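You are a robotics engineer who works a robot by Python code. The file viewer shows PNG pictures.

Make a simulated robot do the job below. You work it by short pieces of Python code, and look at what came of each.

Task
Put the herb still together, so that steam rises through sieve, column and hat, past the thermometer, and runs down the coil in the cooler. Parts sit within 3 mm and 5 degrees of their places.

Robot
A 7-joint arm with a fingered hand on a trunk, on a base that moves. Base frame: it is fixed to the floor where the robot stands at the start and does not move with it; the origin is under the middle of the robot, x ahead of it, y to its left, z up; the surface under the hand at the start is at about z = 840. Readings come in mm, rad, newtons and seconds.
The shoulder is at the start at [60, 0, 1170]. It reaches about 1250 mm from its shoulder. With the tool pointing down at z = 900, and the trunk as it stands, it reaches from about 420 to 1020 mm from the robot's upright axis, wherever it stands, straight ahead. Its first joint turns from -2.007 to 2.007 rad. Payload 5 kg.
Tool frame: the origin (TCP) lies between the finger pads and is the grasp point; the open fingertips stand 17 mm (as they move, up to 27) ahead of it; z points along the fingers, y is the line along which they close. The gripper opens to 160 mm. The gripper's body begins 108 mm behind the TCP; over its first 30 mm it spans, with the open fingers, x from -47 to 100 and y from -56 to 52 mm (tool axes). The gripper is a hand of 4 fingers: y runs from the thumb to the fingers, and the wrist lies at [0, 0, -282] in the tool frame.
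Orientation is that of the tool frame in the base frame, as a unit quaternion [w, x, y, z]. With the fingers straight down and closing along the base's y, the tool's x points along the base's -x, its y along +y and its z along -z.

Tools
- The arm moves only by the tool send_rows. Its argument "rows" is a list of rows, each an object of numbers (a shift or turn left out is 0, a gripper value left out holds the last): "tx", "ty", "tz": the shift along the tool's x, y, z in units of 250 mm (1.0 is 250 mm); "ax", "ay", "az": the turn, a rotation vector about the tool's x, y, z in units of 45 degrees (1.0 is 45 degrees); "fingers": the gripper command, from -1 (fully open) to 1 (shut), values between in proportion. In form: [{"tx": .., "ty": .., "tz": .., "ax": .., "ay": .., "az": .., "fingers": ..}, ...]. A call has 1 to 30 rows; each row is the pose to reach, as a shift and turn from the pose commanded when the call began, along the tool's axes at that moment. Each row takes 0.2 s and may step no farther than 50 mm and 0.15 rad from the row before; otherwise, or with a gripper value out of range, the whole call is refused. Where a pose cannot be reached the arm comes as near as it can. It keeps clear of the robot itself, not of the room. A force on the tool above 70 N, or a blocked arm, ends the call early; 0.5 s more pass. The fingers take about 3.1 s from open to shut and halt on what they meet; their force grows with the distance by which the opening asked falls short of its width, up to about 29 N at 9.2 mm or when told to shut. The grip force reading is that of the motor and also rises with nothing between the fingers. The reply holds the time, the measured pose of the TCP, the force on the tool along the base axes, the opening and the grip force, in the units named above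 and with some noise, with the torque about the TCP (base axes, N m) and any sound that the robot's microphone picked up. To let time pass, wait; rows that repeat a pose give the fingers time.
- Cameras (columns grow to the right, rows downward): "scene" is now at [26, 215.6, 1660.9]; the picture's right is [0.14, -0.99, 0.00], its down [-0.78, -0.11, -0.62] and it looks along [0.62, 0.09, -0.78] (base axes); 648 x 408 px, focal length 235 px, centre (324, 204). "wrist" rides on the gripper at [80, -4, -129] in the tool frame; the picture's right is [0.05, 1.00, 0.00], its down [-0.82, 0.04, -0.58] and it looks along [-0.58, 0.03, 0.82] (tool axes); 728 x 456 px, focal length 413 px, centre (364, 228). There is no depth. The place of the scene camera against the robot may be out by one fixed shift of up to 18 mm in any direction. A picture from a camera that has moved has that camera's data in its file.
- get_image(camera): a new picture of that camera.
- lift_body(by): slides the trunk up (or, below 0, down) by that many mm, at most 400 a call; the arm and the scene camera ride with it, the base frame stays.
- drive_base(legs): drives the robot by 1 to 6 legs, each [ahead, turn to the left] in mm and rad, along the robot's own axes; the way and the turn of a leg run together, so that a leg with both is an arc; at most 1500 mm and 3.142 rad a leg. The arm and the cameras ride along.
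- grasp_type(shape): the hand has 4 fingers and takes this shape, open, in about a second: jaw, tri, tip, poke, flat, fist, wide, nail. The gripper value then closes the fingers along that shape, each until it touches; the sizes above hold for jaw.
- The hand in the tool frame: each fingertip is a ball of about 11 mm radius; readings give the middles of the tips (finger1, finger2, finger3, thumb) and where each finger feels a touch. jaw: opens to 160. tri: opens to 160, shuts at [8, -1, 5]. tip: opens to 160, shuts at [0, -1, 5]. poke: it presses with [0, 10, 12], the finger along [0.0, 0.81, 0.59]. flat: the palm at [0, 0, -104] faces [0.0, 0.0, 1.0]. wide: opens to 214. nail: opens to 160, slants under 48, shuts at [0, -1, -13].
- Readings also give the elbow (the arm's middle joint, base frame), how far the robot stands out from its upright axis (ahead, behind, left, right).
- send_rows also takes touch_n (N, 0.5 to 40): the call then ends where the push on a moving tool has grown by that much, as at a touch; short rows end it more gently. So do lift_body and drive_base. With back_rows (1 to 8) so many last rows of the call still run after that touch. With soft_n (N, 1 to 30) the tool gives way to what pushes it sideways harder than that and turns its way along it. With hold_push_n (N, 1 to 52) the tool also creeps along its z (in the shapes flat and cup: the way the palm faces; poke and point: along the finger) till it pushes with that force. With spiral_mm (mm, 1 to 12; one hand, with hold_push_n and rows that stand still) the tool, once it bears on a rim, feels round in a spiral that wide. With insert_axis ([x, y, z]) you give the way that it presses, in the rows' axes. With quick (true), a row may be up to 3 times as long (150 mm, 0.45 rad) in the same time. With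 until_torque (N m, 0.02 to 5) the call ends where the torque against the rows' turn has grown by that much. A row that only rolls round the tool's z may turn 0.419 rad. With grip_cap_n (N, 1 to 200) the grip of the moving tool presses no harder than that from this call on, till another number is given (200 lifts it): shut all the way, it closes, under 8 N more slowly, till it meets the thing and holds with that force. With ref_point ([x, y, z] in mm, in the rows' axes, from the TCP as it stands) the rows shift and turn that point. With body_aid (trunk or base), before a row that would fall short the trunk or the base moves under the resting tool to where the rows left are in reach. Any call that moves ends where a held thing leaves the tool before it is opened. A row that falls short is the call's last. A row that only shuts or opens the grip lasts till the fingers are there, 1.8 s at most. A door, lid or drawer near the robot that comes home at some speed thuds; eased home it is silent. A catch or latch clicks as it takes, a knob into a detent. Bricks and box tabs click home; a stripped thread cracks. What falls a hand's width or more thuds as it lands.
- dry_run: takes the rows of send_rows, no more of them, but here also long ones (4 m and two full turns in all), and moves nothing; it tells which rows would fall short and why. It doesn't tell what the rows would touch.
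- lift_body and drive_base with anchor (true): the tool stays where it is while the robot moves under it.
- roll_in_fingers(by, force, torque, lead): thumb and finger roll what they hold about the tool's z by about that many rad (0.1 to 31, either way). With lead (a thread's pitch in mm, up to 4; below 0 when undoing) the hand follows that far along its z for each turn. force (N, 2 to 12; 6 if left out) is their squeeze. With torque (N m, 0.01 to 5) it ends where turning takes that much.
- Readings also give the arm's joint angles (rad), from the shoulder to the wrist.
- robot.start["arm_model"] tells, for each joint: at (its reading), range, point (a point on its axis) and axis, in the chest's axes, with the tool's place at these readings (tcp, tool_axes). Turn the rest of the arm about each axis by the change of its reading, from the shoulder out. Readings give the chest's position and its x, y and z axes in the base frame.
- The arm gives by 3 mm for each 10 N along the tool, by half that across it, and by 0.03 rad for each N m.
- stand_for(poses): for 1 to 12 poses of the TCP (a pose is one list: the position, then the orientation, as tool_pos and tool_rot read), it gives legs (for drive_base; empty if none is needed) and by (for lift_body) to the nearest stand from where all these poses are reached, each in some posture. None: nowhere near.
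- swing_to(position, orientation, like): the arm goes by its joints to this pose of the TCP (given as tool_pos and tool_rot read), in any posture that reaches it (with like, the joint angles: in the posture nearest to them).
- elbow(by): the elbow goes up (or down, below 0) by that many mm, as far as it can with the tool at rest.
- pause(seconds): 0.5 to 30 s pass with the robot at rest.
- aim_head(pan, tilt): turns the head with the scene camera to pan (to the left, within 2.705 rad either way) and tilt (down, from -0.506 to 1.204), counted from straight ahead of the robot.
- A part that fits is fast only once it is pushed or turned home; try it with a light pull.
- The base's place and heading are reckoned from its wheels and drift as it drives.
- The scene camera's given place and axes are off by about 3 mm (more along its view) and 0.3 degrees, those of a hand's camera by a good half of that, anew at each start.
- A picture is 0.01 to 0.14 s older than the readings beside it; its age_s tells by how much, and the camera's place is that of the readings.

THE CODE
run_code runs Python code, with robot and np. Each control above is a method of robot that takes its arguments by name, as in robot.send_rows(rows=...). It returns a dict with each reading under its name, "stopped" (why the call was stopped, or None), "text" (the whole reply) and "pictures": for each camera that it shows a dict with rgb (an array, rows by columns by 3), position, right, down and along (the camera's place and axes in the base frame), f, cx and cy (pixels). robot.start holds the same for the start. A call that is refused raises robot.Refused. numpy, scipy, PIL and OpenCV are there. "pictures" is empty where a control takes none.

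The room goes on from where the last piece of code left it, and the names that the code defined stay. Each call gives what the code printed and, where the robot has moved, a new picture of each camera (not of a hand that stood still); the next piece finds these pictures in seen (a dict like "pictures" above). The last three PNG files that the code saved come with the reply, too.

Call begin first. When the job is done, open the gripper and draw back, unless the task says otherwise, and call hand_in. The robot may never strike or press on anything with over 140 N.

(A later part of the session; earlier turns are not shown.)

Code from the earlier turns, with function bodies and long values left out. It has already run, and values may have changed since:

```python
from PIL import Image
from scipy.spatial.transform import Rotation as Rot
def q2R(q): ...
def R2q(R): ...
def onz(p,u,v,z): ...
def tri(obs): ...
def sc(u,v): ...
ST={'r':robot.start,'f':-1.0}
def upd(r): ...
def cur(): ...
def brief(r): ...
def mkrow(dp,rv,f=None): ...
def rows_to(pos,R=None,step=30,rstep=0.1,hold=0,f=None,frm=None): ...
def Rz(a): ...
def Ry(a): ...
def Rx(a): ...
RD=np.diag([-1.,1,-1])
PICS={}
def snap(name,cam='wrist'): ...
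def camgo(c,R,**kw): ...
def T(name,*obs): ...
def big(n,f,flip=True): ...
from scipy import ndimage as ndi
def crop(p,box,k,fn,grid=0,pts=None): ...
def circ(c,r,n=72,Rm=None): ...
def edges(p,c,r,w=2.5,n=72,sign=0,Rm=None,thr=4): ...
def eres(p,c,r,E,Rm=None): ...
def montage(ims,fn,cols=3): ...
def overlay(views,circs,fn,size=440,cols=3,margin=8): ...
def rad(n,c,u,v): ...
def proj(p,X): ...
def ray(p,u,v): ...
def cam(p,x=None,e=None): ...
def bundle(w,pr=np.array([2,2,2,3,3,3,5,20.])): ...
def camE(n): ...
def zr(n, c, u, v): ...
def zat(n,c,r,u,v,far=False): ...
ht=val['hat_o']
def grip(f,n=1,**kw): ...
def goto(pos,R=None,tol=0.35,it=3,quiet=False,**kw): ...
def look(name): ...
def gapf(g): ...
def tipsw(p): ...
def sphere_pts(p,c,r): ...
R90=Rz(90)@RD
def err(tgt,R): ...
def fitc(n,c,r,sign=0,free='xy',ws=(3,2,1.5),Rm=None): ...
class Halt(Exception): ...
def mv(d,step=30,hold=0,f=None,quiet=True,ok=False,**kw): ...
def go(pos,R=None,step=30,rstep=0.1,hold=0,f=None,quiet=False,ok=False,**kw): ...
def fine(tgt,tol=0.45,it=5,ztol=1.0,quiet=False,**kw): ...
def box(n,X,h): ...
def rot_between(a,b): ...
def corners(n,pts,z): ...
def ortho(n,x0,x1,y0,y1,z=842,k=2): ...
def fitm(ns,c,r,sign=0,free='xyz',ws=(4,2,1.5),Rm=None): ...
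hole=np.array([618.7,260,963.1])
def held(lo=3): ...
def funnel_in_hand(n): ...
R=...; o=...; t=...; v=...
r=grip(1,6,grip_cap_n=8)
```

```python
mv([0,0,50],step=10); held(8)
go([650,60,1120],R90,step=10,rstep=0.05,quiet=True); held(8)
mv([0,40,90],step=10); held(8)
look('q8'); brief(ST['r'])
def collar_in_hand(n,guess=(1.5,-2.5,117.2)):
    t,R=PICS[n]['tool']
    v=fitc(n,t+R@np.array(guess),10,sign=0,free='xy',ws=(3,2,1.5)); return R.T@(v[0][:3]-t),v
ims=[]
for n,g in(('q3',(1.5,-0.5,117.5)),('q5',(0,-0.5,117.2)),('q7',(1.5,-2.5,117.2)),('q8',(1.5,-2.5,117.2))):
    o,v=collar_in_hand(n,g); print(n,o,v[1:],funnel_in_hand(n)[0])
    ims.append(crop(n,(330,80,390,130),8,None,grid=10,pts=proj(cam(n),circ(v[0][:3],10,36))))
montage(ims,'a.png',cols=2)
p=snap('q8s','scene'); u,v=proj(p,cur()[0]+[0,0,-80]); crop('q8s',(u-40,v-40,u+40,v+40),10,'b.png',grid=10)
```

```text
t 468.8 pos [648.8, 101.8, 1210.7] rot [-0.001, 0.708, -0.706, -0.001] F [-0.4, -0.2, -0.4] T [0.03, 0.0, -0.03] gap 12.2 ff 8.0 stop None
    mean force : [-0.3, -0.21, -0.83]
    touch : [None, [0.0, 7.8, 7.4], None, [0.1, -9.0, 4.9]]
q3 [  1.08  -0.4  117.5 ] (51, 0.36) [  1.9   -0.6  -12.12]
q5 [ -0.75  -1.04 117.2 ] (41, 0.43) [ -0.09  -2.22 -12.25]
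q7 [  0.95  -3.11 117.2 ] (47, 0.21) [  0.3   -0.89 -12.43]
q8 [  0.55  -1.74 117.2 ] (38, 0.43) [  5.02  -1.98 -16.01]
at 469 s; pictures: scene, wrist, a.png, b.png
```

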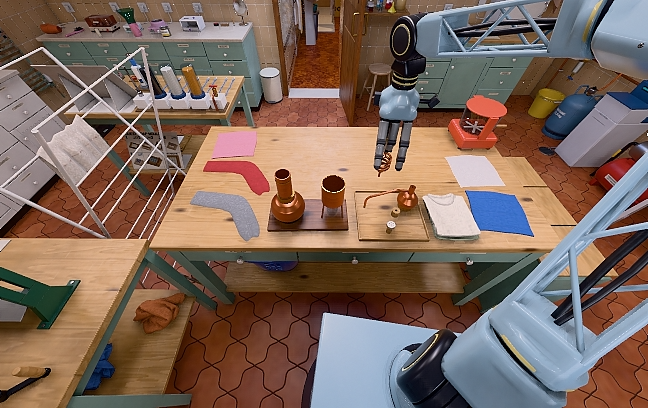

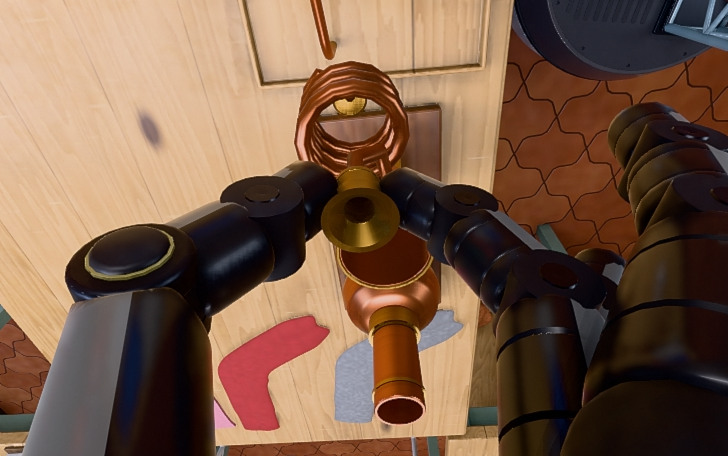

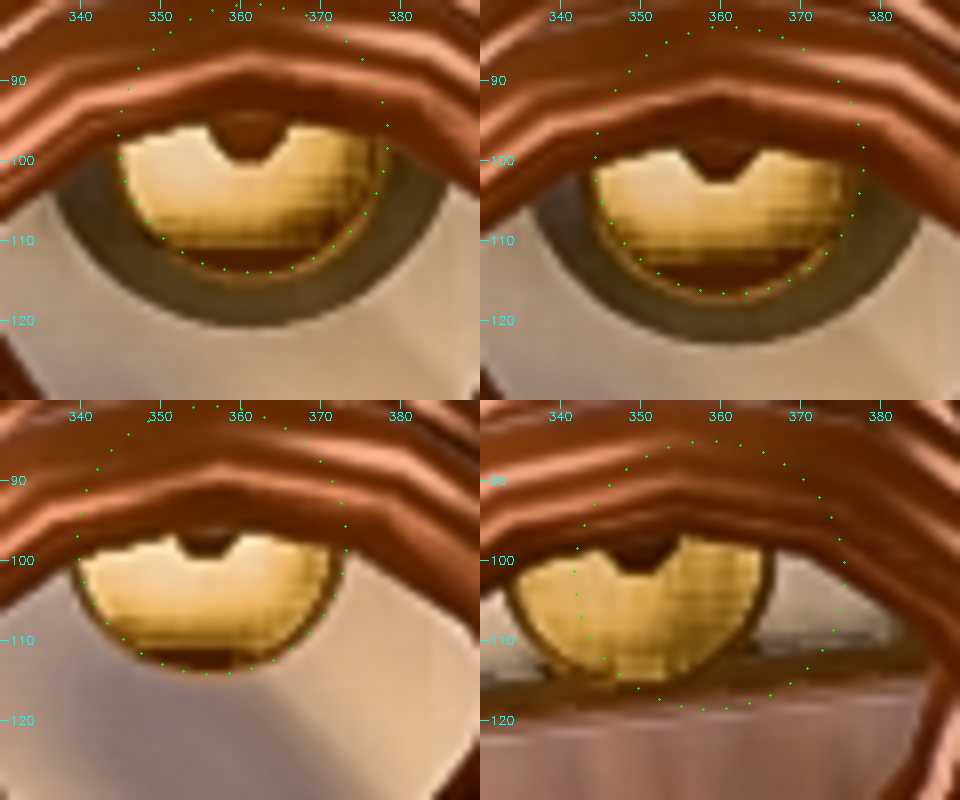

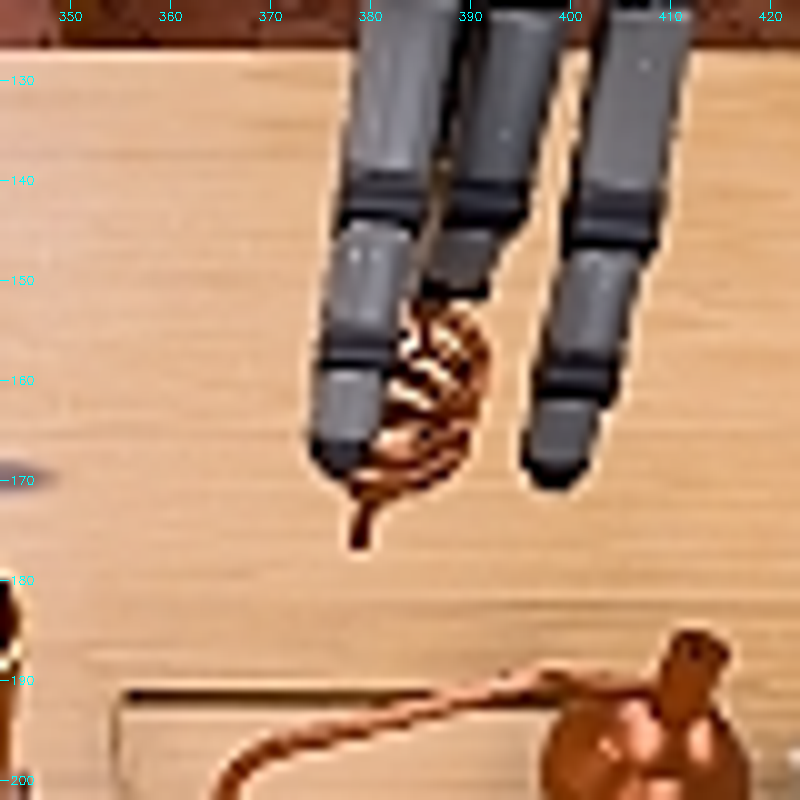

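```python
def toolcam(n):
    q=cam(n); t,R=PICS[n]['tool']; q=dict(q)
    q['position']=R.T@(q['position']-t)
    for k in('right','down','along'): q[k]=R.T@q[k]
    return q
def coil_pose(n,cu,fu_):
    q=cam(n); t,R=PICS[n]['tool']
    c=onz(q,*cu,t[2]-117.2); f=onz(q,*fu_,t[2]+11.8)
    for i in range(2):
        Rm=rot_between([0,0,1],f-c)
        f=fitc(n,f,13.6,sign=0,free='xy',ws=(3,2,1.5),Rm=Rm)[0][:3]
        c=fitc(n,c,10.1,sign=0,free='xy',ws=(2,1.5),Rm=Rm)[0][:3]
    pts=np.concatenate([proj(q,circ(c,10.1,36,Rm)),proj(q,circ(f,13.6,48,Rm))])
    return c,f,crop(n,(300,70,420,265),5,None,grid=10,pts=pts)
c,f,im=coil_pose('q8',(350,98),(361,219)); t,R=cur()
print(R.T@(c-t),R.T@(f-t),np.degrees(np.arccos((f-c)[2]/np.linalg.norm(f-c))))
print(ST['r']['fingertips'])
c7,f7,im7=coil_pose('q7',(356.5,97),(357.5,221)); t7,R7=PICS['q7']['tool']; print(R7.T@(c7-t7),R7.T@(f7-t7),PICS['q7']['tips'])
montage([im7,im],'a.png',cols=2)
```

```text
[  2.93  -6.96 117.19] [  4.03  -0.74 -11.81] 2.835561251439258
[[29.4, 95.3, 4.0], [-1.2, 16.5, 6.9], [-29.4, 101.9, 1.8], [-0.2, -18.8, 3.9]]
[  1.07  -3.12 117.19] [ -0.1   -0.99 -11.8 ] [[ 29.4  95.3   4. ]
 [  0.7  16.1   5.7]
 [-29.4 101.9   1.8]
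 [  0.3 -21.    4.2]]
at 469 s; pictures: a.png
```

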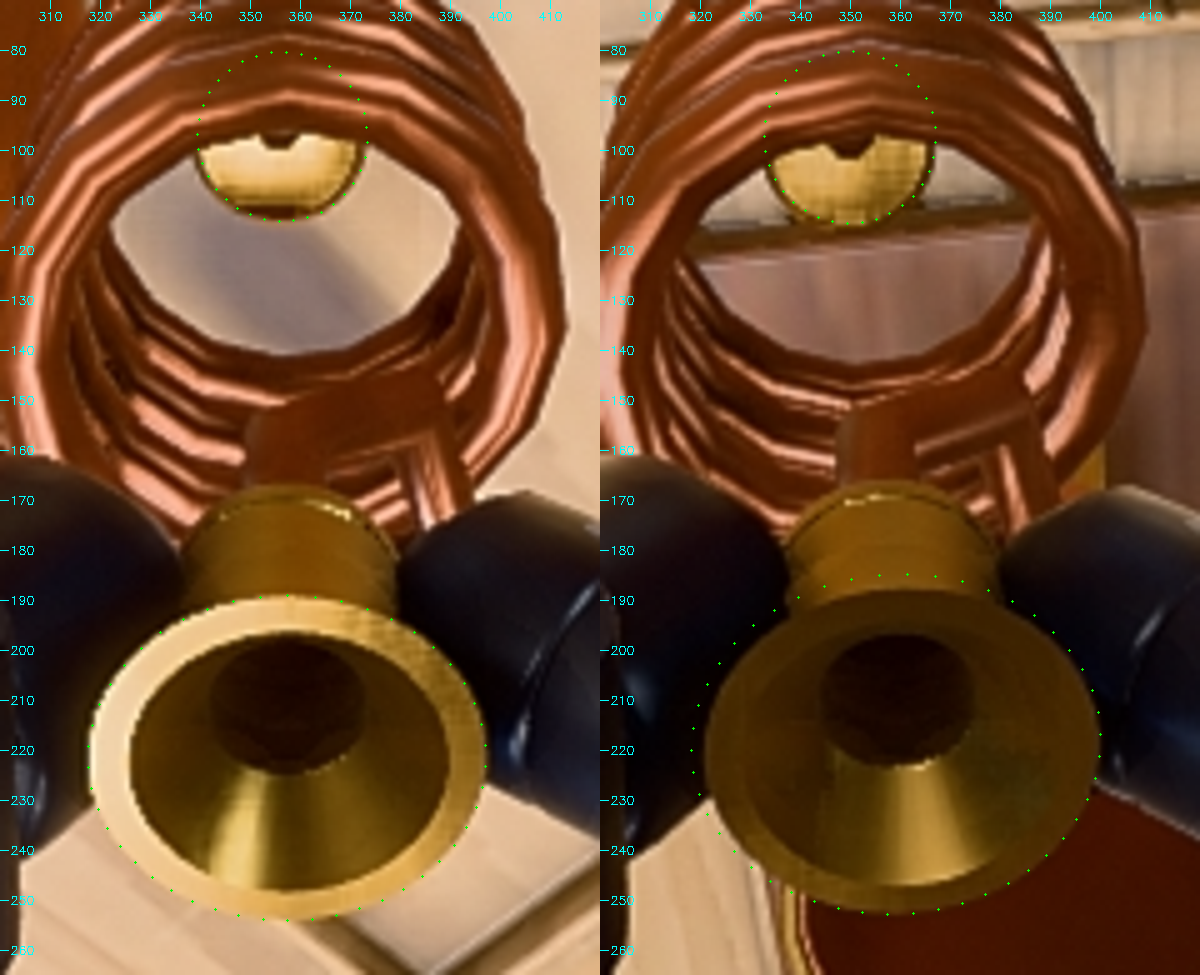

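```python
L=[];Rs=[]
for n,p in PICS.items():
    if 'tips' in p and p['f']>300:
        t,R=p['tool']; L.append(R.T@(p['position']-t)); Rs.append(Rot.from_matrix(R.T@np.stack([p['right'],p['down'],p['along']],1)).as_rotvec())
        if n[0] in 'qc': print(n,L[-1],(Rs[-1]-Rs[0])*1000)
L=np.array(L);Rs=np.array(Rs);CP=np.median(L,0);CR=Rot.from_rotvec(np.median(Rs,0)).as_matrix();print(CP,L.std(0),Rs.std(0)*1000)
def toolof(n):
    p=PICS[n]; Rc=np.stack([p['right'],p['down'],p['along']],1); U,_,Vt=np.linalg.svd(Rc); R=U@Vt@CR.T
    return p['position']-R@CP,R
print(toolof('q8')[0],PICS['q8']['tool'][0])
```

```text
c2 [  80.31   -5.25 -127.47] [-1.63 -3.66  0.16]
c3 [  81.49   -5.66 -129.47] [-3.33 -2.96  0.82]
c4 [  81.48   -5.76 -129.47] [-4.08 -2.4   1.12]
c5 [  81.14   -3.92 -130.07] [-1.79 -4.36 -0.46]
c6 [  81.25   -4.83 -128.27] [-3.02 -3.09  0.64]
c7 [  81.57   -4.66 -127.47] [-1.47 -4.86  0.97]
c8 [  81.34   -5.04 -128.27] [-3.13 -2.95 -0.07]
c9 [  82.31   -5.43 -128.07] [-1.19 -2.83  0.36]
c10 [  81.4    -5.19 -128.56] [-3.   -4.84 -2.69]
c11 [  80.29   -3.14 -125.57] [-1.33 -3.12 -1.35]
c12 [  81.48   -5.76 -129.77] [-1.39 -3.51 -0.42]
c13 [  80.13   -3.93 -128.07] [-0.95 -3.86  0.54]
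c14 [  80.35   -2.48 -129.27] [-2.18 -4.22 -2.11]
q1 [  80.41   -4.32 -127.3 ] [-1.71 -3.55 -1.2 ]
q2 [  78.61   -4.14 -127.75] [-1.68 -1.74 -2.28]
q3 [  79.79   -4.6  -128.45] [-1.59 -3.41 -1.52]
q4 [  79.18   -5.01 -128.25] [-0.8  -3.29 -1.74]
q5 [  79.26   -5.07 -128.25] [-1.25 -2.82 -1.55]
q6 [  81.48   -4.45 -128.65] [-2.08 -1.43 -3.4 ]
q7 [  80.34   -4.41 -128.65] [-3.23 -4.18 -2.98]
q8 [  81.36   -4.77 -126.03] [-3.61 -2.6  -0.49]
[  80.54   -4.85 -128.28] [0.94 0.8  0.97] [0.96 1.52 1.63]
[ 648.59  101.11 1208.52] [ 648.8  101.8 1210.7]
at 469 s; pictures: none, as the robot has not moved
```

```python
def tie(n):
    p=PICS[n]
    if p.get('tied'): return p
    t1,R=toolof(n); t=(t1+p['tool'][0])/2
    p['tool']=(t,R); p['position']=t+R@CP; p['tied']=True; return p
def look(name):
    upd(robot.pause(seconds=0.5)); p=snap(name); p['tips']=np.array(ST['r']['fingertips']); return tie(name)
for n in('q3','q5','q6','q7','q8'): tie(n)
for n,cu,fu_ in(('q3',(361,96),(360,217)),('q5',(360,99),(355.5,221)),('q7',(356.5,97),(357.5,221)),('q8',(350,98),(361,220))):
    c,f,im=coil_pose(n,cu,fu_); t,R=PICS[n]['tool']
    print(n,R.T@(c-t),R.T@(f-t),'world axis',(f-c)/np.linalg.norm(f-c)*1000,np.degrees(np.arccos((f-c)[2]/np.linalg.norm(f-c))))
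Image.fromarray(im).save('a.png')
```

```text
q3 [  2.22  -0.44 117.2 ] [  2.46  -0.96 -11.81] world axis [  3.24  -7.62 999.97] 0.47448947981226763
q5 [  0.67  -0.99 117.2 ] [  0.83  -2.03 -11.81] world axis [  7.17  -9.39 999.93] 0.6770834881959675
q7 [  1.95  -3.58 117.18] [  0.66  -1.46 -11.81] world axis [ -5.7   13.22 999.9 ] 0.8250030198587913
q8 [  1.53  -7.46 117.18] [  1.3   -0.49 -11.81] world axis [-52.2   -1.92 998.63] 2.9941739703743253
at 469 s; pictures: a.png
```

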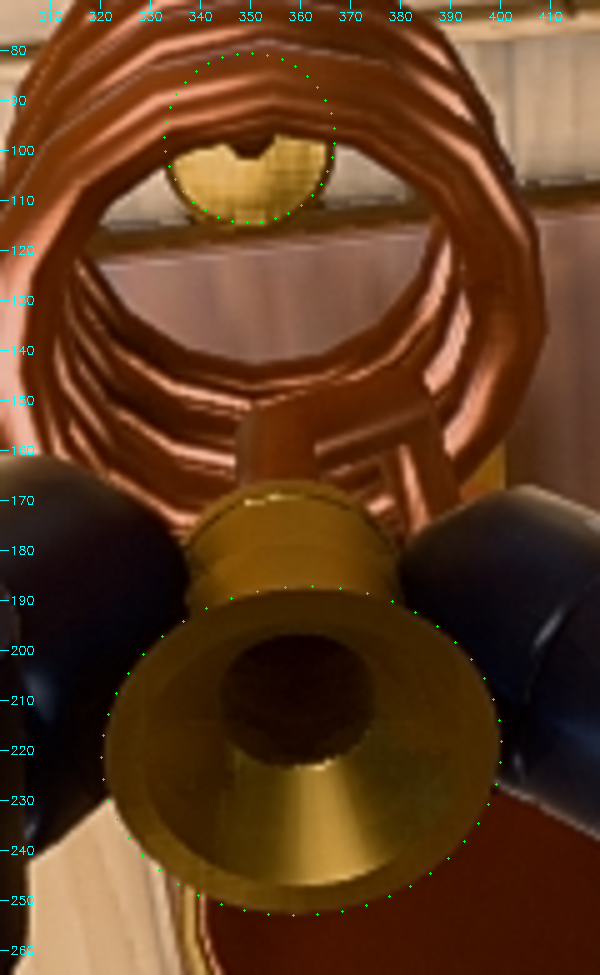

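```python
t,R=cur()
a=(f-c)/np.linalg.norm(f-c)
Rq=rot_between(a,[0,0,1])@R
go([618,261,1205],Rq,step=10,quiet=True); held(8)
look('q9'); brief(ST['r']); print(ST['r']['fingertips'])
def coil_pose(n,co,fo):
    q=cam(n); t,R=PICS[n]['tool']
    c=t+R@np.array(co); f=t+R@np.array(fo)
    for w in((5,3,2),(2,1.5)):
        Rm=rot_between([0,0,1],f-c)
        f=fitc(n,f,13.6,sign=0,free='xy',ws=w,Rm=Rm)[0][:3]
        c=fitc(n,c,10.1,sign=0,free='xy',ws=w,Rm=Rm)[0][:3]
    pts=np.concatenate([proj(q,circ(c,10.1,36,Rm)),proj(q,circ(f,13.6,48,Rm))])
    a=(f-c)/np.linalg.norm(f-c)
    print(n,'collar',R.T@(c-t),'funnel',R.T@(f-t),'axis',a*1000,'collar w',c)
    return c,f,pts
c,f,pts=coil_pose('q9',[1.5,-7.5,117.2],[1.3,-0.5,-11.8])
crop('q9',(290,20,430,265),4,'a.png',grid=10,pts=np.concatenate([pts,proj(cam('q9'),circ(hole,10.84,36))]))
```

```text
t 473.1 pos [619.6, 259.8, 1203.4] rot [0.016, 0.707, -0.707, -0.016] F [-0.3, 0.1, -0.4] T [0.02, 0.01, -0.01] gap 12.1 ff 7.9 stop None
    mean force : [-0.2, 0.05, -0.83]
    touch : [None, [0.2, 8.7, 6.4], None, [-0.1, -8.8, 5.4]]
[[29.4, 95.3, 4.0], [-1.2, 16.5, 6.9], [-29.4, 101.9, 1.8], [-0.2, -18.8, 3.9]]
q9 collar [  2.33 -10.17 117.07] funnel [  1.88  -0.5  -11.8 ] axis [-26.64   3.07 999.64] collar w [ 623.83  257.51 1085.49]
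at 473 s; pictures: scene, wrist, a.png
```

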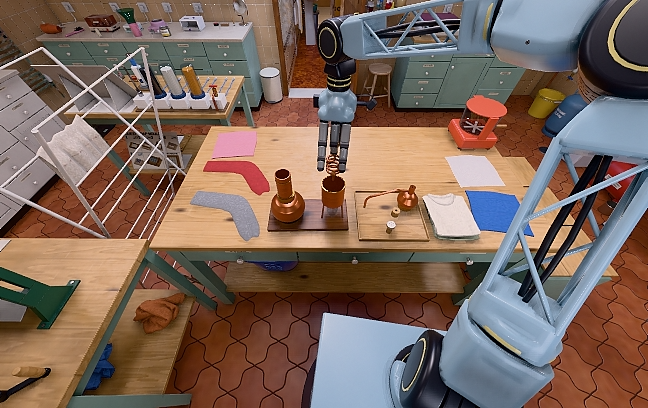

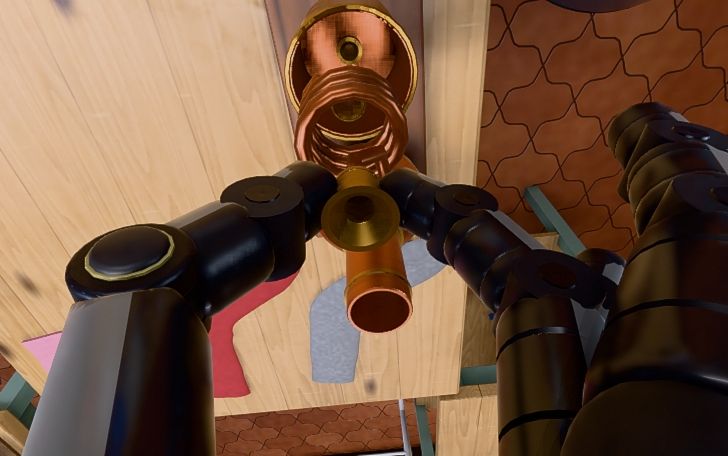

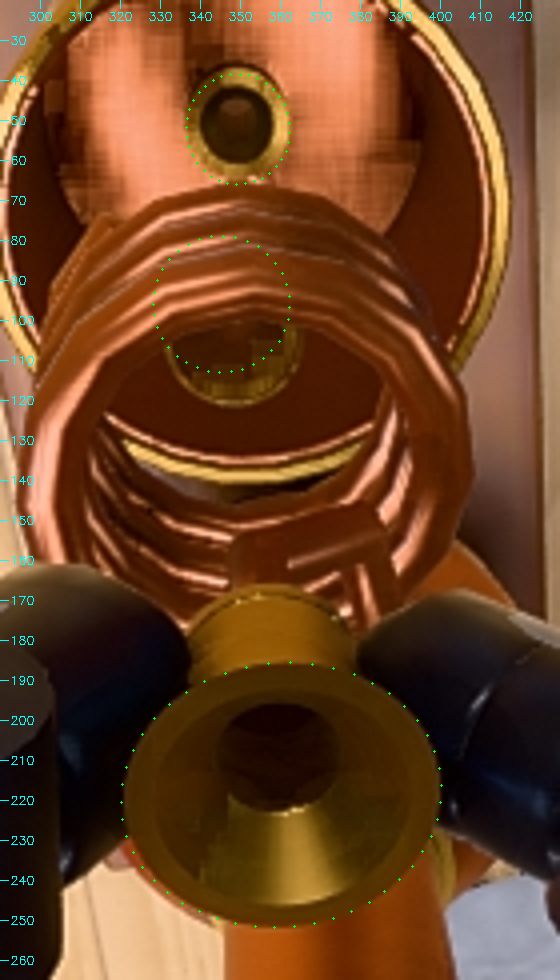

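```python
def search(n,c,r,rng=8,step=0.25,mask=None,Rm=None,sign=0,N=48):
    q=cam(n); img=ndi.gaussian_filter(q['rgb'].astype(float),(0.6,0.6,0))
    g=np.arange(-rng,rng+1e-6,step); D=np.stack(list(np.meshgrid(g,g,indexing='ij'))+[np.zeros((len(g),len(g)))],-1).reshape(-1,1,3)
    uv0=proj(q,circ(c,r,N,Rm)); m=np.ones(N,bool) if mask is None else mask(uv0-uv0.mean(0))
    px=np.linalg.norm(np.array(c)-q['position'])/q['f']*0.8
    def samp(rr):
        uv=proj(q,circ(c,rr,N,Rm)[m][None]+D)
        return np.stack([ndi.map_coordinates(img[...,k],[uv[...,1]-0.5,uv[...,0]-0.5],order=1) for k in range(3)],-1)
    d=samp(r+px)-samp(r-px)
    s=np.sqrt(np.linalg.norm(d,axis=-1)).mean(1) if sign==0 else np.sqrt(np.clip(sign*d.sum(-1),0,None)).mean(1)
    return np.array(c)+D[np.argmax(s),0]
def coil_pose(n,co=(0,-7,117),fo=(1.5,-0.5,-11.8),rng=7):
    q=cam(n); t,R=PICS[n]['tool']
    c=t+R@np.array(co); f=t+R@np.array(fo)
    Rm=rot_between([0,0,1],f-c)
    f=search(n,f,13.5,rng=3,Rm=Rm)
    c=search(n,c,10.1,rng=rng,mask=lambda d:d[:,1]>1,Rm=Rm)
    pts=np.concatenate([proj(q,circ(c,10.1,36,Rm)),proj(q,circ(f,13.5,48,Rm))])
    a=(f-c)/np.linalg.norm(f-c)
    print(n,'collar',R.T@(c-t),'funnel',R.T@(f-t),'axis',a*1000,'collar w',c)
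    return c,f,pts
for n in('q7','q8','q9'): c,f,pts=coil_pose(n)
h=fitc('q9',hole,7.6,sign=1,free='xy'); print('hole',h)
print(fitm(['w2','w4','w1'],[618.7,260,1040],46,sign=0,free='xyzr'))
rimv=fitc('q9',[*h[0][:2],1039],45.5,sign=0,free='zr',ws=(4,2,1.5)); print(rimv)
crop('q9',(275,0,430,265),4,'a.png',grid=10,pts=np.concatenate([pts,proj(cam('q9'),circ(h[0][:3],7.6,36)),proj(cam('q9'),circ(rimv[0][:3],rimv[0][3]))]))
```

```text
q7 collar [  2.    -3.45 117.01] funnel [  0.7   -1.46 -11.8 ] axis [ -4.96  12.7  999.91] collar w [661.67  -8.14 924.14]
q8 collar [  1.5   -7.   116.99] funnel [  1.25  -0.5  -11.8 ] axis [-48.62  -1.81 998.82] collar w [ 655.49  100.39 1092.6 ]
q9 collar [ -3.25  -8.25 116.94] funnel [  2.   -0.5 -11.8] axis [-11.85 -41.08 999.09] collar w [ 621.92  263.09 1085.72]
hole (array([618.94, 259.02, 963.1 ,   7.6 ]), 72, 0.15)
(array([ 618.57,  259.93, 1041.3 ,   44.62]), [72, 52, 66], 0.26)
(array([ 618.94,  259.02, 1034.4 ,   43.4 ]), 51, 0.33)
at 473 s; pictures: a.png
```

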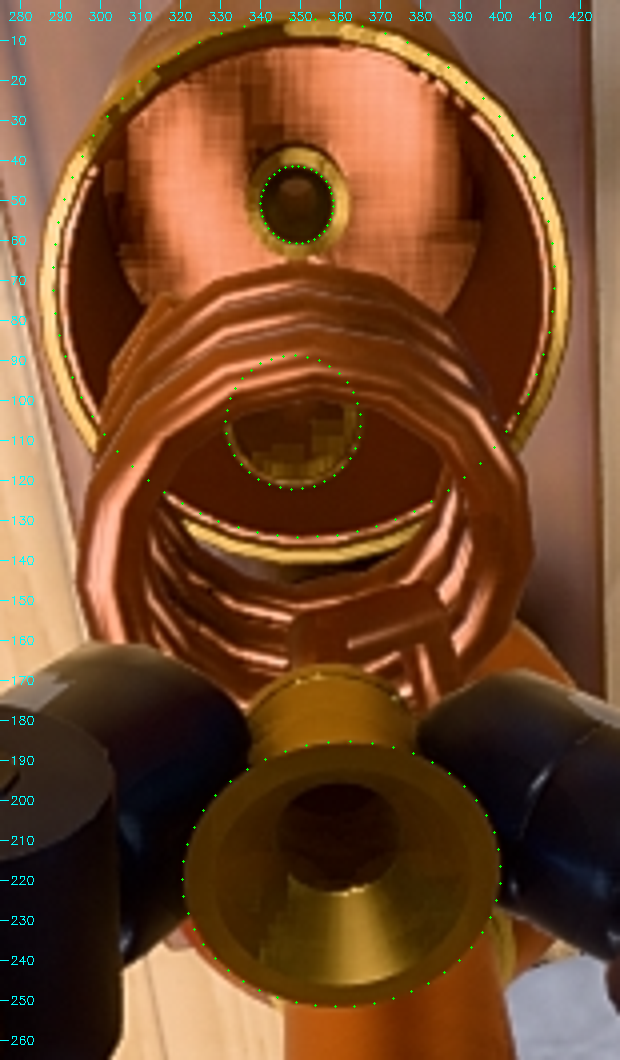

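```python
for i in range(4):
    look('q10'); c,f,pts=coil_pose('q10',co=(-1,-8,117))
print(ST['r']['fingertips'],ST['r']['touch'])
```

```text
q10 collar [ -0.25  -8.   117.  ] funnel [  1.5  -0.5 -11.8] axis [-10.06 -14.16 999.85] collar w [ 621.89  260.33 1086.08]
q10 collar [  1.75  -6.25 117.08] funnel [  1.25  -1.   -11.82] axis [  7.37   3.32 999.97] collar w [ 620.15  258.27 1086.07]
q10 collar [ -0.5   -7.25 117.04] funnel [  1.5   -1.   -11.82] axis [ -0.41 -16.06 999.87] collar w [ 621.15  260.57 1086.07]
q10 collar [ -0.5   -7.   117.05] funnel [  1.5   -1.   -11.82] axis [  1.53 -16.06 999.87] collar w [ 620.9   260.57 1086.07]
[[29.4, 95.3, 4.0], [-0.5, 16.1, 5.6], [-29.4, 101.9, 1.8], [-0.2, -18.8, 3.9]] [None, [0.2, 8.0, 5.4], None, [-0.2, -10.1, 5.2]]
at 475 s; pictures: scene, wrist
```

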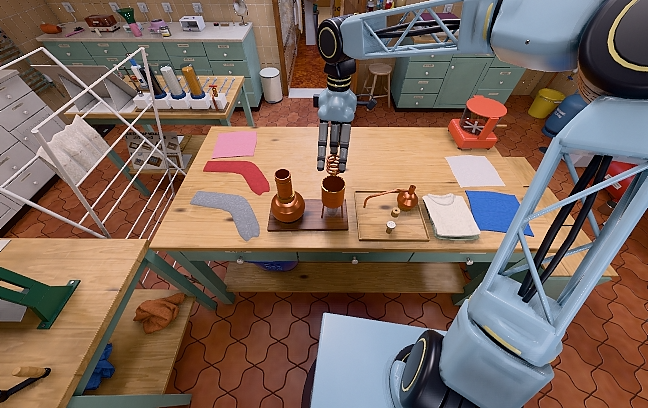

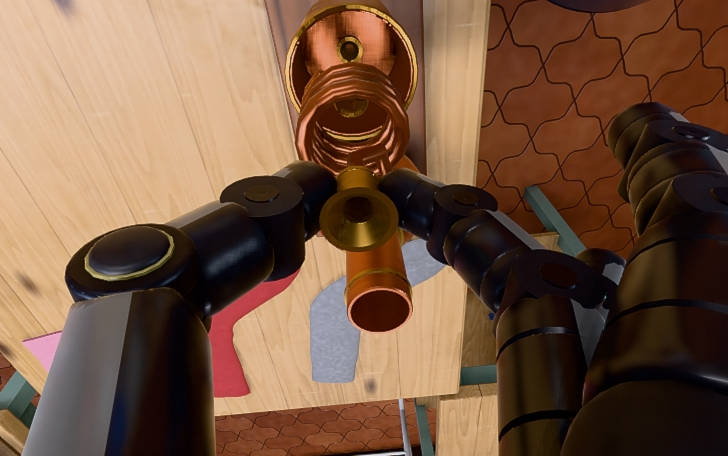

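```python
def rim_fit(n):
    c0=search(n,[618.8,259.5,1040],46.3,rng=4,mask=lambda d:d[:,1]<20,sign=-1,N=72)
    return fitc(n,c0,46.3,sign=-1,free='xyr',ws=(1.5,1.5))
h=fitc('q10',hole,7.6,sign=1,free='xy'); rf=rim_fit('q10'); print(h,rf)
mv([-2,-2,-40],step=5,touch_n=2.5); held(8)
upd(robot.pause(seconds=1.5)); look('q11'); c,f,pts=coil_pose('q11',co=(0,-7,117)); print(rim_fit('q11'),fitc('q11',hole,7.6,sign=1,free='xy'))
mv([0,0,-40],step=4,touch_n=2.5); held(8)
upd(robot.pause(seconds=1.5)); look('q12'); c,f,pts=coil_pose('q12',co=(0,-7,117)); rf=rim_fit('q12'); print(rf); brief(ST['r'])
crop('q12',(250,0,450,265),4,'a.png',grid=10,pts=np.concatenate([pts,proj(cam('q12'),circ([*rf[0][:2],963],7.6,36)),proj(cam('q12'),circ(rf[0][:3],rf[0][3]))]))
```

```text
(array([619.06, 259.04, 963.1 ,   7.6 ]), 71, 0.14) (array([ 620.39,  260.71, 1040.  ,   46.34]), 31, 0.45)
q11 collar [  0.5   -6.5  117.02] funnel [  1.5   -1.   -11.82] axis [  4.74  -9.54 999.94] collar w [ 616.75  257.5  1045.77]
(array([ 620.5 ,  261.35, 1040.  ,   46.42]), 38, 0.31) (array([618.84, 258.58, 963.1 ,   7.6 ]), 28, 0.31)
q12 collar [  0.5   -6.5  117.02] funnel [  1.75  -1.   -11.82] axis [  5.33  -8.05 999.95] collar w [ 616.94  256.53 1006.08]
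(array([ 621.08,  261.14, 1040.  ,   47.03]), 21, 0.16)
t 483.9 pos [616.4, 257.0, 1123.3] rot [0.016, 0.707, -0.707, -0.016] F [-0.1, 0.7, -0.7] T [-0.01, -0.01, -0.01] gap 12.5 ff 8.2 stop None
    mean force : [-0.29, -0.2, -0.85]
    touch : [None, [-0.5, 7.9, 6.6], None, [-0.6, -8.9, 5.5]]
at 484 s; pictures: scene, wrist, a.png
```

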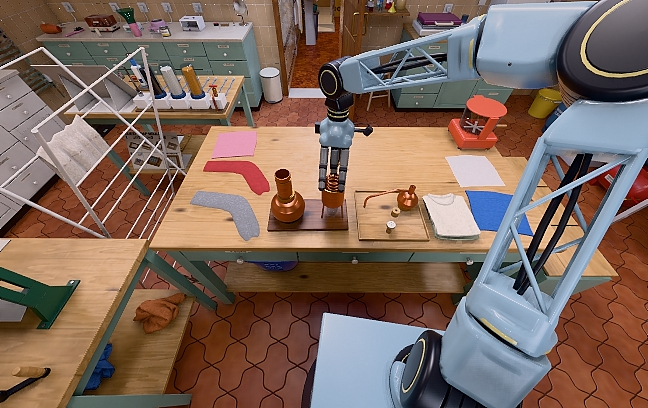

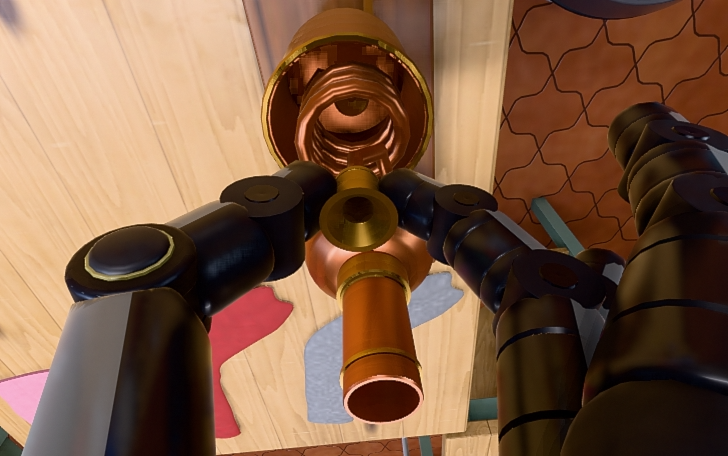

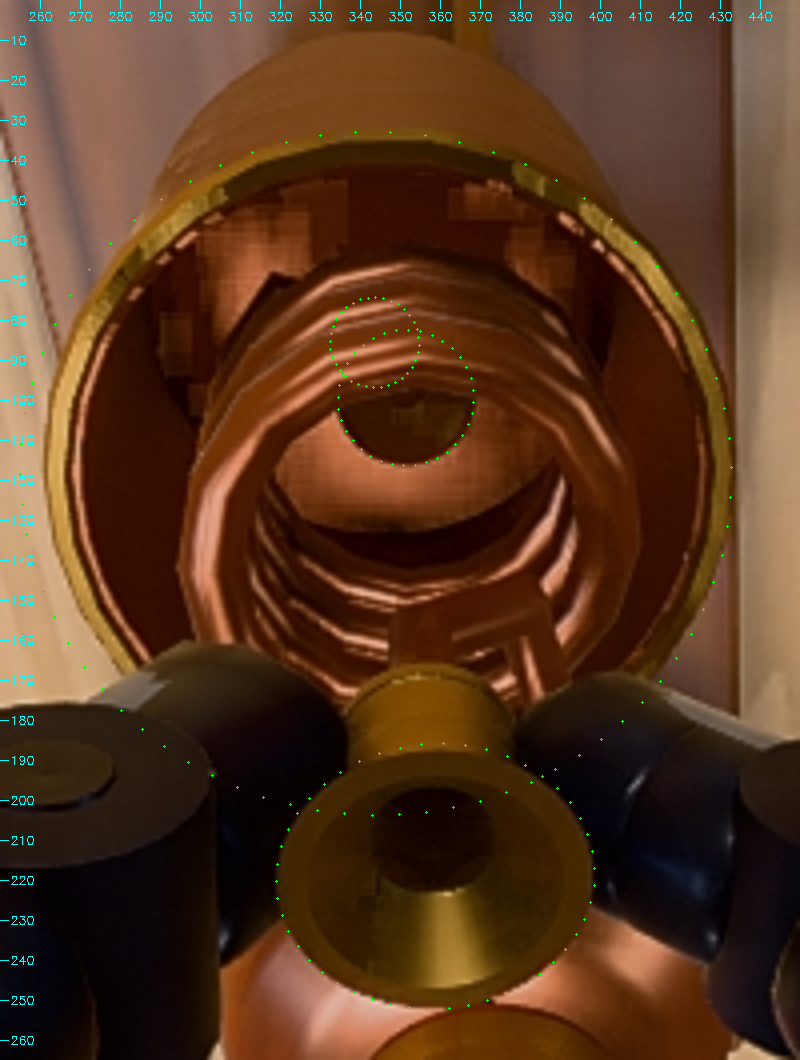

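```python
def rim_fit(n,r=45.3):
    c0=search(n,[618.8,259,1040],r,rng=3,mask=lambda d:d[:,1]<30,sign=0,N=72)
    return fitc(n,c0,r,sign=0,free='xyr',ws=(1.5,1.5))
q=cam('q12'); a=onz(q,261.5,116,1040); b=onz(q,433.5,116,1040); d=onz(q,347,33.5,1040); print(a,b,d,(a+b)/2,np.linalg.norm(a-b)/2)
r_=np.linalg.norm(a-b)/2
ims=[]
for n in('q10','q11','q12'):
    rf=rim_fit(n,r_); print(n,rf)
    ims.append(crop(n,(250,0,450,180),3,None,grid=10,pts=proj(cam(n),circ(rf[0][:3],rf[0][3]))))
montage(ims,'a.png',cols=3)
```

```text
[ 664.51  255.49 1040.  ] [ 574.51  252.42 1040.  ] [ 621.38  214.27 1040.  ] [ 619.51  253.95 1040.  ] 45.028704820177104
q10 (array([ 618.88,  260.16, 1040.  ,   45.02]), 59, 0.24)
q11 (array([ 619.22,  260.73, 1040.  ,   45.17]), 62, 0.21)
q12 (array([ 619.42,  260.11, 1040.  ,   45.18]), 50, 0.28)
at 484 s; pictures: a.png
```

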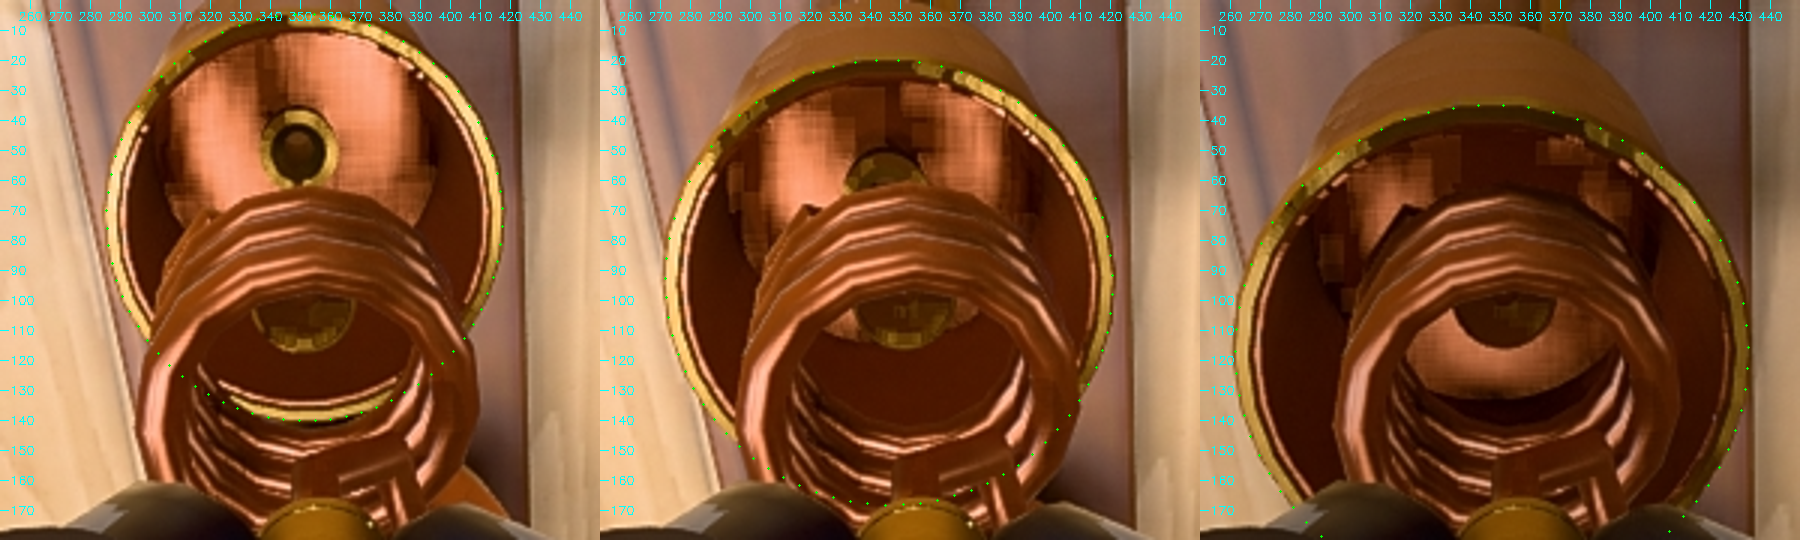

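```python
mv([2.6,2.1,-6],step=1.5,touch_n=2.5); held(8)
upd(robot.pause(seconds=1.5)); look('q13'); c,f,pts=coil_pose('q13',co=(0.5,-6.5,117),rng=4); rf=rim_fit('q13',45.1); print(rf); brief(ST['r'])
a=(f-c)/np.linalg.norm(f-c); tip=c-30*a; print('tip',tip,'err',tip[:2]-(rf[0][:2]+[0.15,-1.1]))
```

```text
q13 collar [  0.5  -6.5 117. ] funnel [  1.75  -1.   -11.82] axis [  5.39 -10.53 999.93] collar w [618.66 259.53 999.76]
(array([ 618.58,  260.98, 1040.  ,   45.24]), 46, 0.25)
t 487.3 pos [617.9, 260.6, 1116.7] rot [0.016, 0.707, -0.707, -0.016] F [-0.4, 0.0, -1.4] T [0.01, -0.03, 0.02] gap 12.6 ff 8.1 stop None
    mean force : [0.13, -0.2, -1.16]
    touch : [None, [-0.6, 8.0, 6.0], None, [-0.1, -9.1, 5.5]]
tip [618.5  259.84 969.76] err [-0.23 -0.03]
at 487 s; pictures: scene, wrist
```

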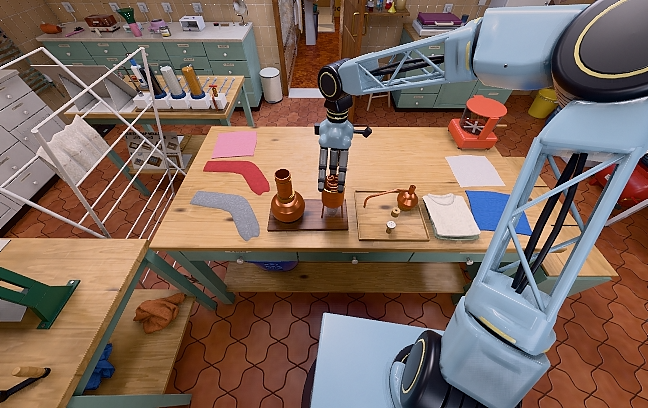

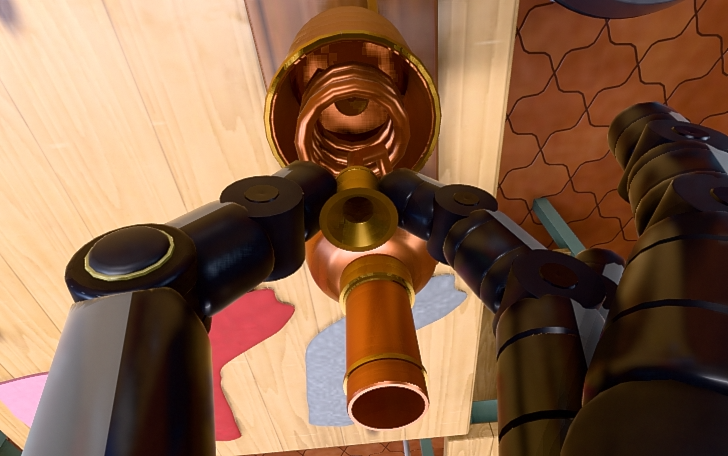

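```python
r=mv([0,0,-44],step=2,touch_n=2.2,ok=True,quiet=False)
look('q14'); c,f,pts=coil_pose('q14',co=(0.5,-6.5,117),rng=4); print(rim_fit('q14',45.1)); brief(ST['r'])
crop('q14',(250,30,450,265),4,'a.png',grid=10,pts=pts)
```

```text
t 492.0 pos [619.6, 259.9, 1078.8] rot [0.016, 0.707, -0.707, -0.016] F [0.3, 0.0, 0.5] T [-0.03, 0.03, 0.01] gap 12.6 ff 7.8 stop stopped in row 21: the force on the tool changed by as much as was asked; the commanded pose now lies on the row's line, as far along as the tool got
    touch : [None, [-0.1, 8.5, 5.3], None, [0.3, -9.8, 4.7]]
    joints allow a turn about the tool's z of : [6.283, -1.222]
    stopped in row 21 : the force on the tool changed by as much as was asked; the commanded pose now lies on the row's line, as far along as the tool got
q14 collar [ -0.25  -6.   117.02] funnel [  1.25  -1.25 -11.84] axis [ 10.09 -11.26 999.89] collar w [619.27 260.86 961.05]
(array([ 619.34,  260.63, 1040.  ,   45.51]), 43, 0.38)
t 492.6 pos [619.6, 259.9, 1078.8] rot [0.016, 0.707, -0.707, -0.016] F [-0.7, -0.1, 0.0] T [0.0, 0.01, -0.02] gap 12.6 ff 7.8 stop None
    mean force : [-0.18, 0.22, 0.24]
    touch : [None, [0.0, 7.7, 6.6], None, [0.1, -9.9, 4.6]]
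at 493 s; pictures: scene, wrist, a.png
```

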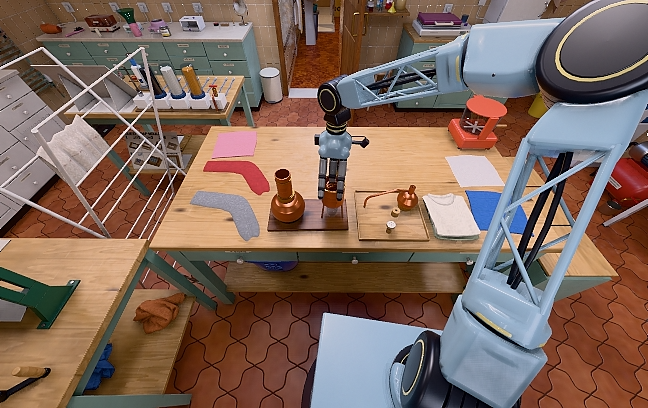

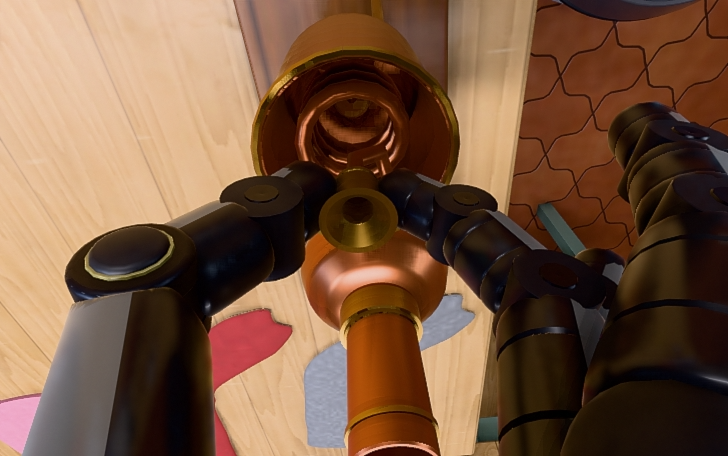

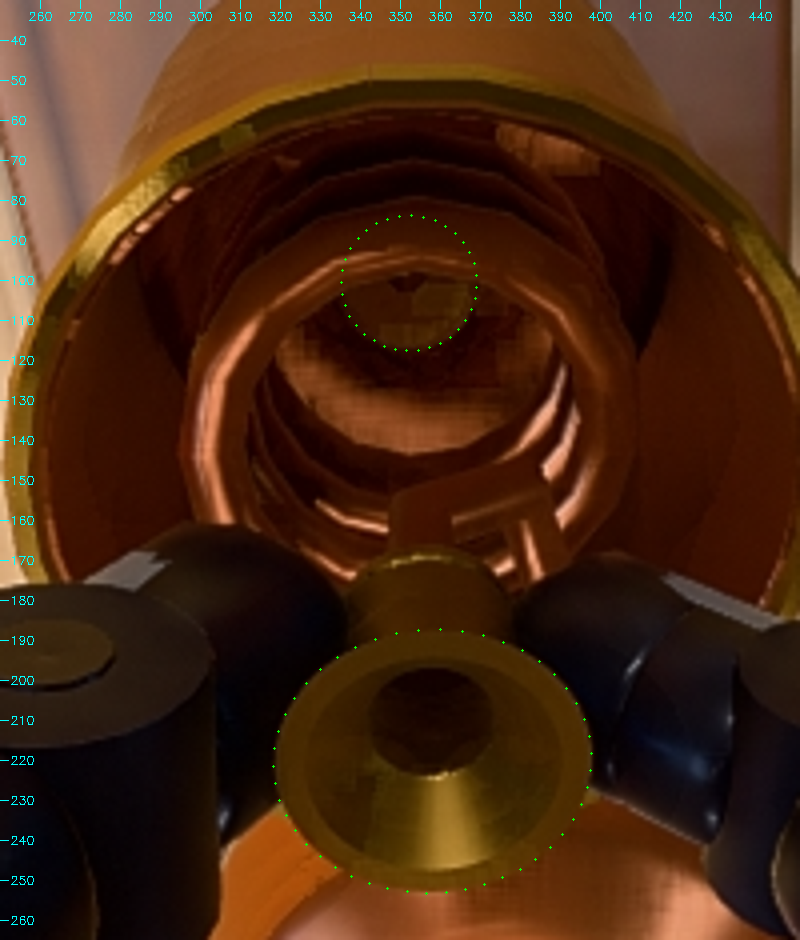

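```python
grip(gapf(24),3); grip(gapf(44),3); look('q15'); brief(ST['r'])
mv([0,0,45],step=6,touch_n=3); mv([0,0,30],step=15)
go([610,290,1170],R90,quiet=True); look('q16')
go([560,340,1200],RD,quiet=True)
upd(robot.grasp_type(shape='jaw'))
camgo([480,348,1310],RD); look('q17')
for n in('q15','q16','q17'):
    f0=search(n,[619,260,1090],13.5,rng=5); print(n,fitc(n,f0,13.6,sign=0,free='xy',ws=(1.5,1.5)),fitc(n,f0,13.6,sign=0,free='xyz',ws=(1.5,1.5)))
print(fitm(['q15','q16','q17'],[619.5,260,1090],13.6,sign=0,ws=(3,2,1.5)))
for n in('q16','q17'): print(n,fitc(n,[590.6,436.4,1090.3],24.7,sign=1,free='xy'))
```

```text
t 496.4 pos [619.7, 259.9, 1078.6] rot [0.016, 0.707, -0.707, -0.016] F [-0.6, 0.1, -0.7] T [-0.01, -0.04, 0.02] gap 42.4 ff 0.2 stop None
    mean force : [0.65, 0.01, -0.25]
t 506.2 pos [560.3, 353.3, 1181.3] rot [-0.001, 0.0, 1.0, -0.001] F [0.1, 0.1, 0.4] T [-0.01, 0.03, 0.0] gap 159.4 ff 0.1 stop None
    mean force : [0.15, 0.55, -0.53]
    joints allow a turn about the tool's z of : [4.014, -2.967]
q15 (array([ 619.73,  259.62, 1090.  ,   13.6 ]), 48, 0.31) (array([ 619.65,  260.41, 1088.61,   13.6 ]), 49, 0.08)
q16 (array([ 620.03,  260.78, 1090.  ,   13.6 ]), 40, 0.28) (array([ 620.16,  261.18, 1087.79,   13.6 ]), 39, 0.08)
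q17 (array([ 618.82,  259.75, 1090.  ,   13.6 ]), 70, 0.16) (array([ 619.9 ,  259.02, 1088.26,   13.6 ]), 70, 0.07)
(array([ 619.64,  259.84, 1089.38,   13.6 ]), [48, 27, 72], 0.42)
q16 (array([ 590.83,  437.12, 1090.3 ,   24.7 ]), 72, 0.32)
q17 (array([ 590.09,  436.1 , 1090.3 ,   24.7 ]), 72, 0.27)
at 507 s; pictures: scene, wrist
```

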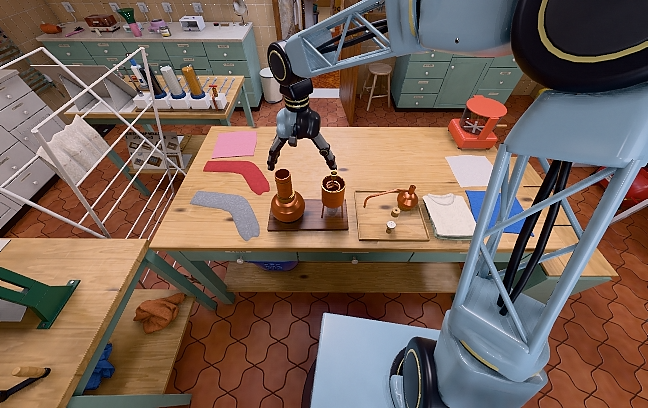

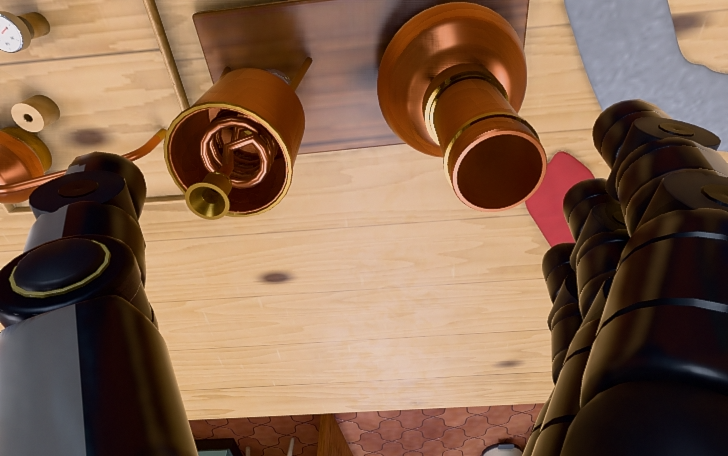

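```python
FUN=np.array([619.6,260.0,1089]); COL=np.array([590.6,436.5,1090.3])
go([620,100,1200],Rz(60)@RD,quiet=True)
grip(gapf(112),2,grip_cap_n=18)
R120=Rz(119)@RD
print(robot.dry_run(rows=rows_to([715.2,-53.1,888],R120,step=100,rstep=0.3))['text'])
go([715.2,-53.1,1150],R120,quiet=True)
go([715.2,-53.1,1030],R120,step=15,touch_n=4); look('h1')
print(fitc('h1',[715.2,-53.1,965.9],12.1,sign=0,free='xy'))
```

```text
every row is in reach
fingertips at the last pose, as now bent (base frame): [[671.0, -111.0, 881.0], [656.0, -84.0, 880.0], [642.0, -58.0, 881.0], [773.0, -19.0, 882.0]]
t 519.3 pos [714.0, -52.1, 1028.7] rot [-0.001, 0.862, -0.507, -0.001] F [0.3, 0.4, -0.1] T [0.0, 0.03, -0.03] gap 111.6 ff 0.0 stop None
    joints allow a turn about the tool's z of : [6.283, -0.175]
(array([714.9 , -52.85, 965.9 ,  12.1 ]), 71, 0.1)
at 520 s; pictures: scene, wrist
```

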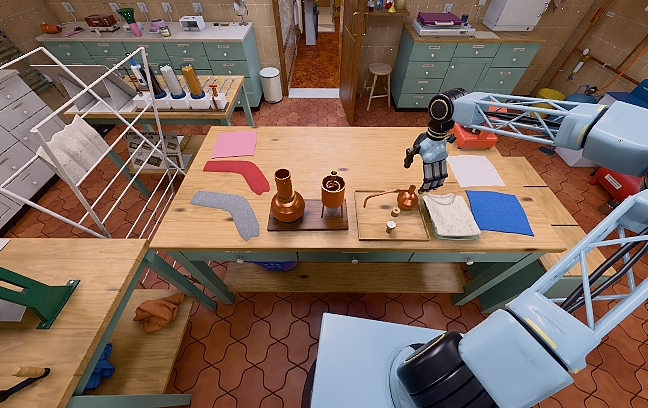

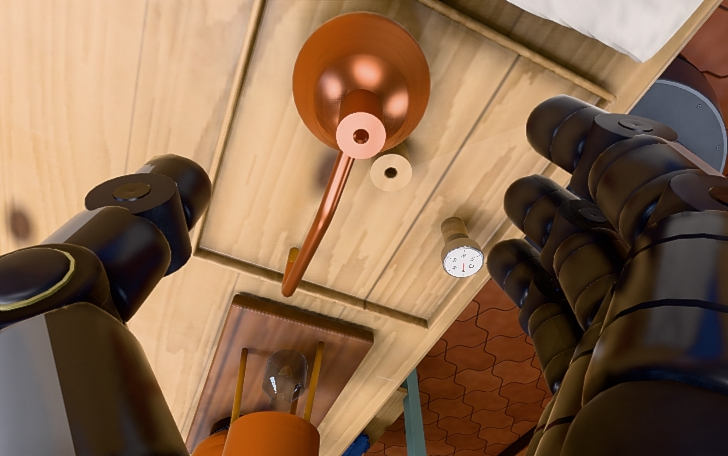

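```python
print(zat('t4',ht,42.7,250,142.5),zat('t4',ht,41,250,124),zat('t5',ht,42.7,195,167.5),zat('t4',ht,31,250,177))
H=np.array([715.0,-53.0])
mv(np.r_[H,950]-cur()[0],step=10,touch_n=3); look('h2')
v=fitc('h2',[*H,965.9],12.1,sign=0,free='xy',ws=(5,3,1.5)); print(v,PICS['h2']['tool'][1].T@(v[0][:3]-PICS['h2']['tool'][0]))
mv(np.r_[H,890]-cur()[0],step=6,touch_n=3); look('h3'); brief(ST['r'])
t,R=PICS['h3']['tool']
f0=search('h3',[*H,965.9],12.1,rng=4)
v=fitc('h3',f0,12.1,sign=0,free='xyz',ws=(5,3,1.5)); print(v,R.T@(v[0][:3]-t))
```

```text
897.8 883.5 899.2 917.7
(array([715.89, -52.73, 965.9 ,  12.1 ]), 69, 0.3) [ -0.84   1.43 -15.25]
t 527.4 pos [713.4, -54.0, 889.8] rot [-0.001, 0.862, -0.507, -0.001] F [0.5, 0.1, -0.5] T [0.01, -0.01, 0.02] gap 111.6 ff 0.0 stop None
    mean force : [0.1, -0.1, 0.02]
(array([714.69, -52.25, 965.27,  12.1 ]), 70, 0.08) [ -1.94  -1.84 -74.99]
at 527 s; pictures: scene, wrist
```

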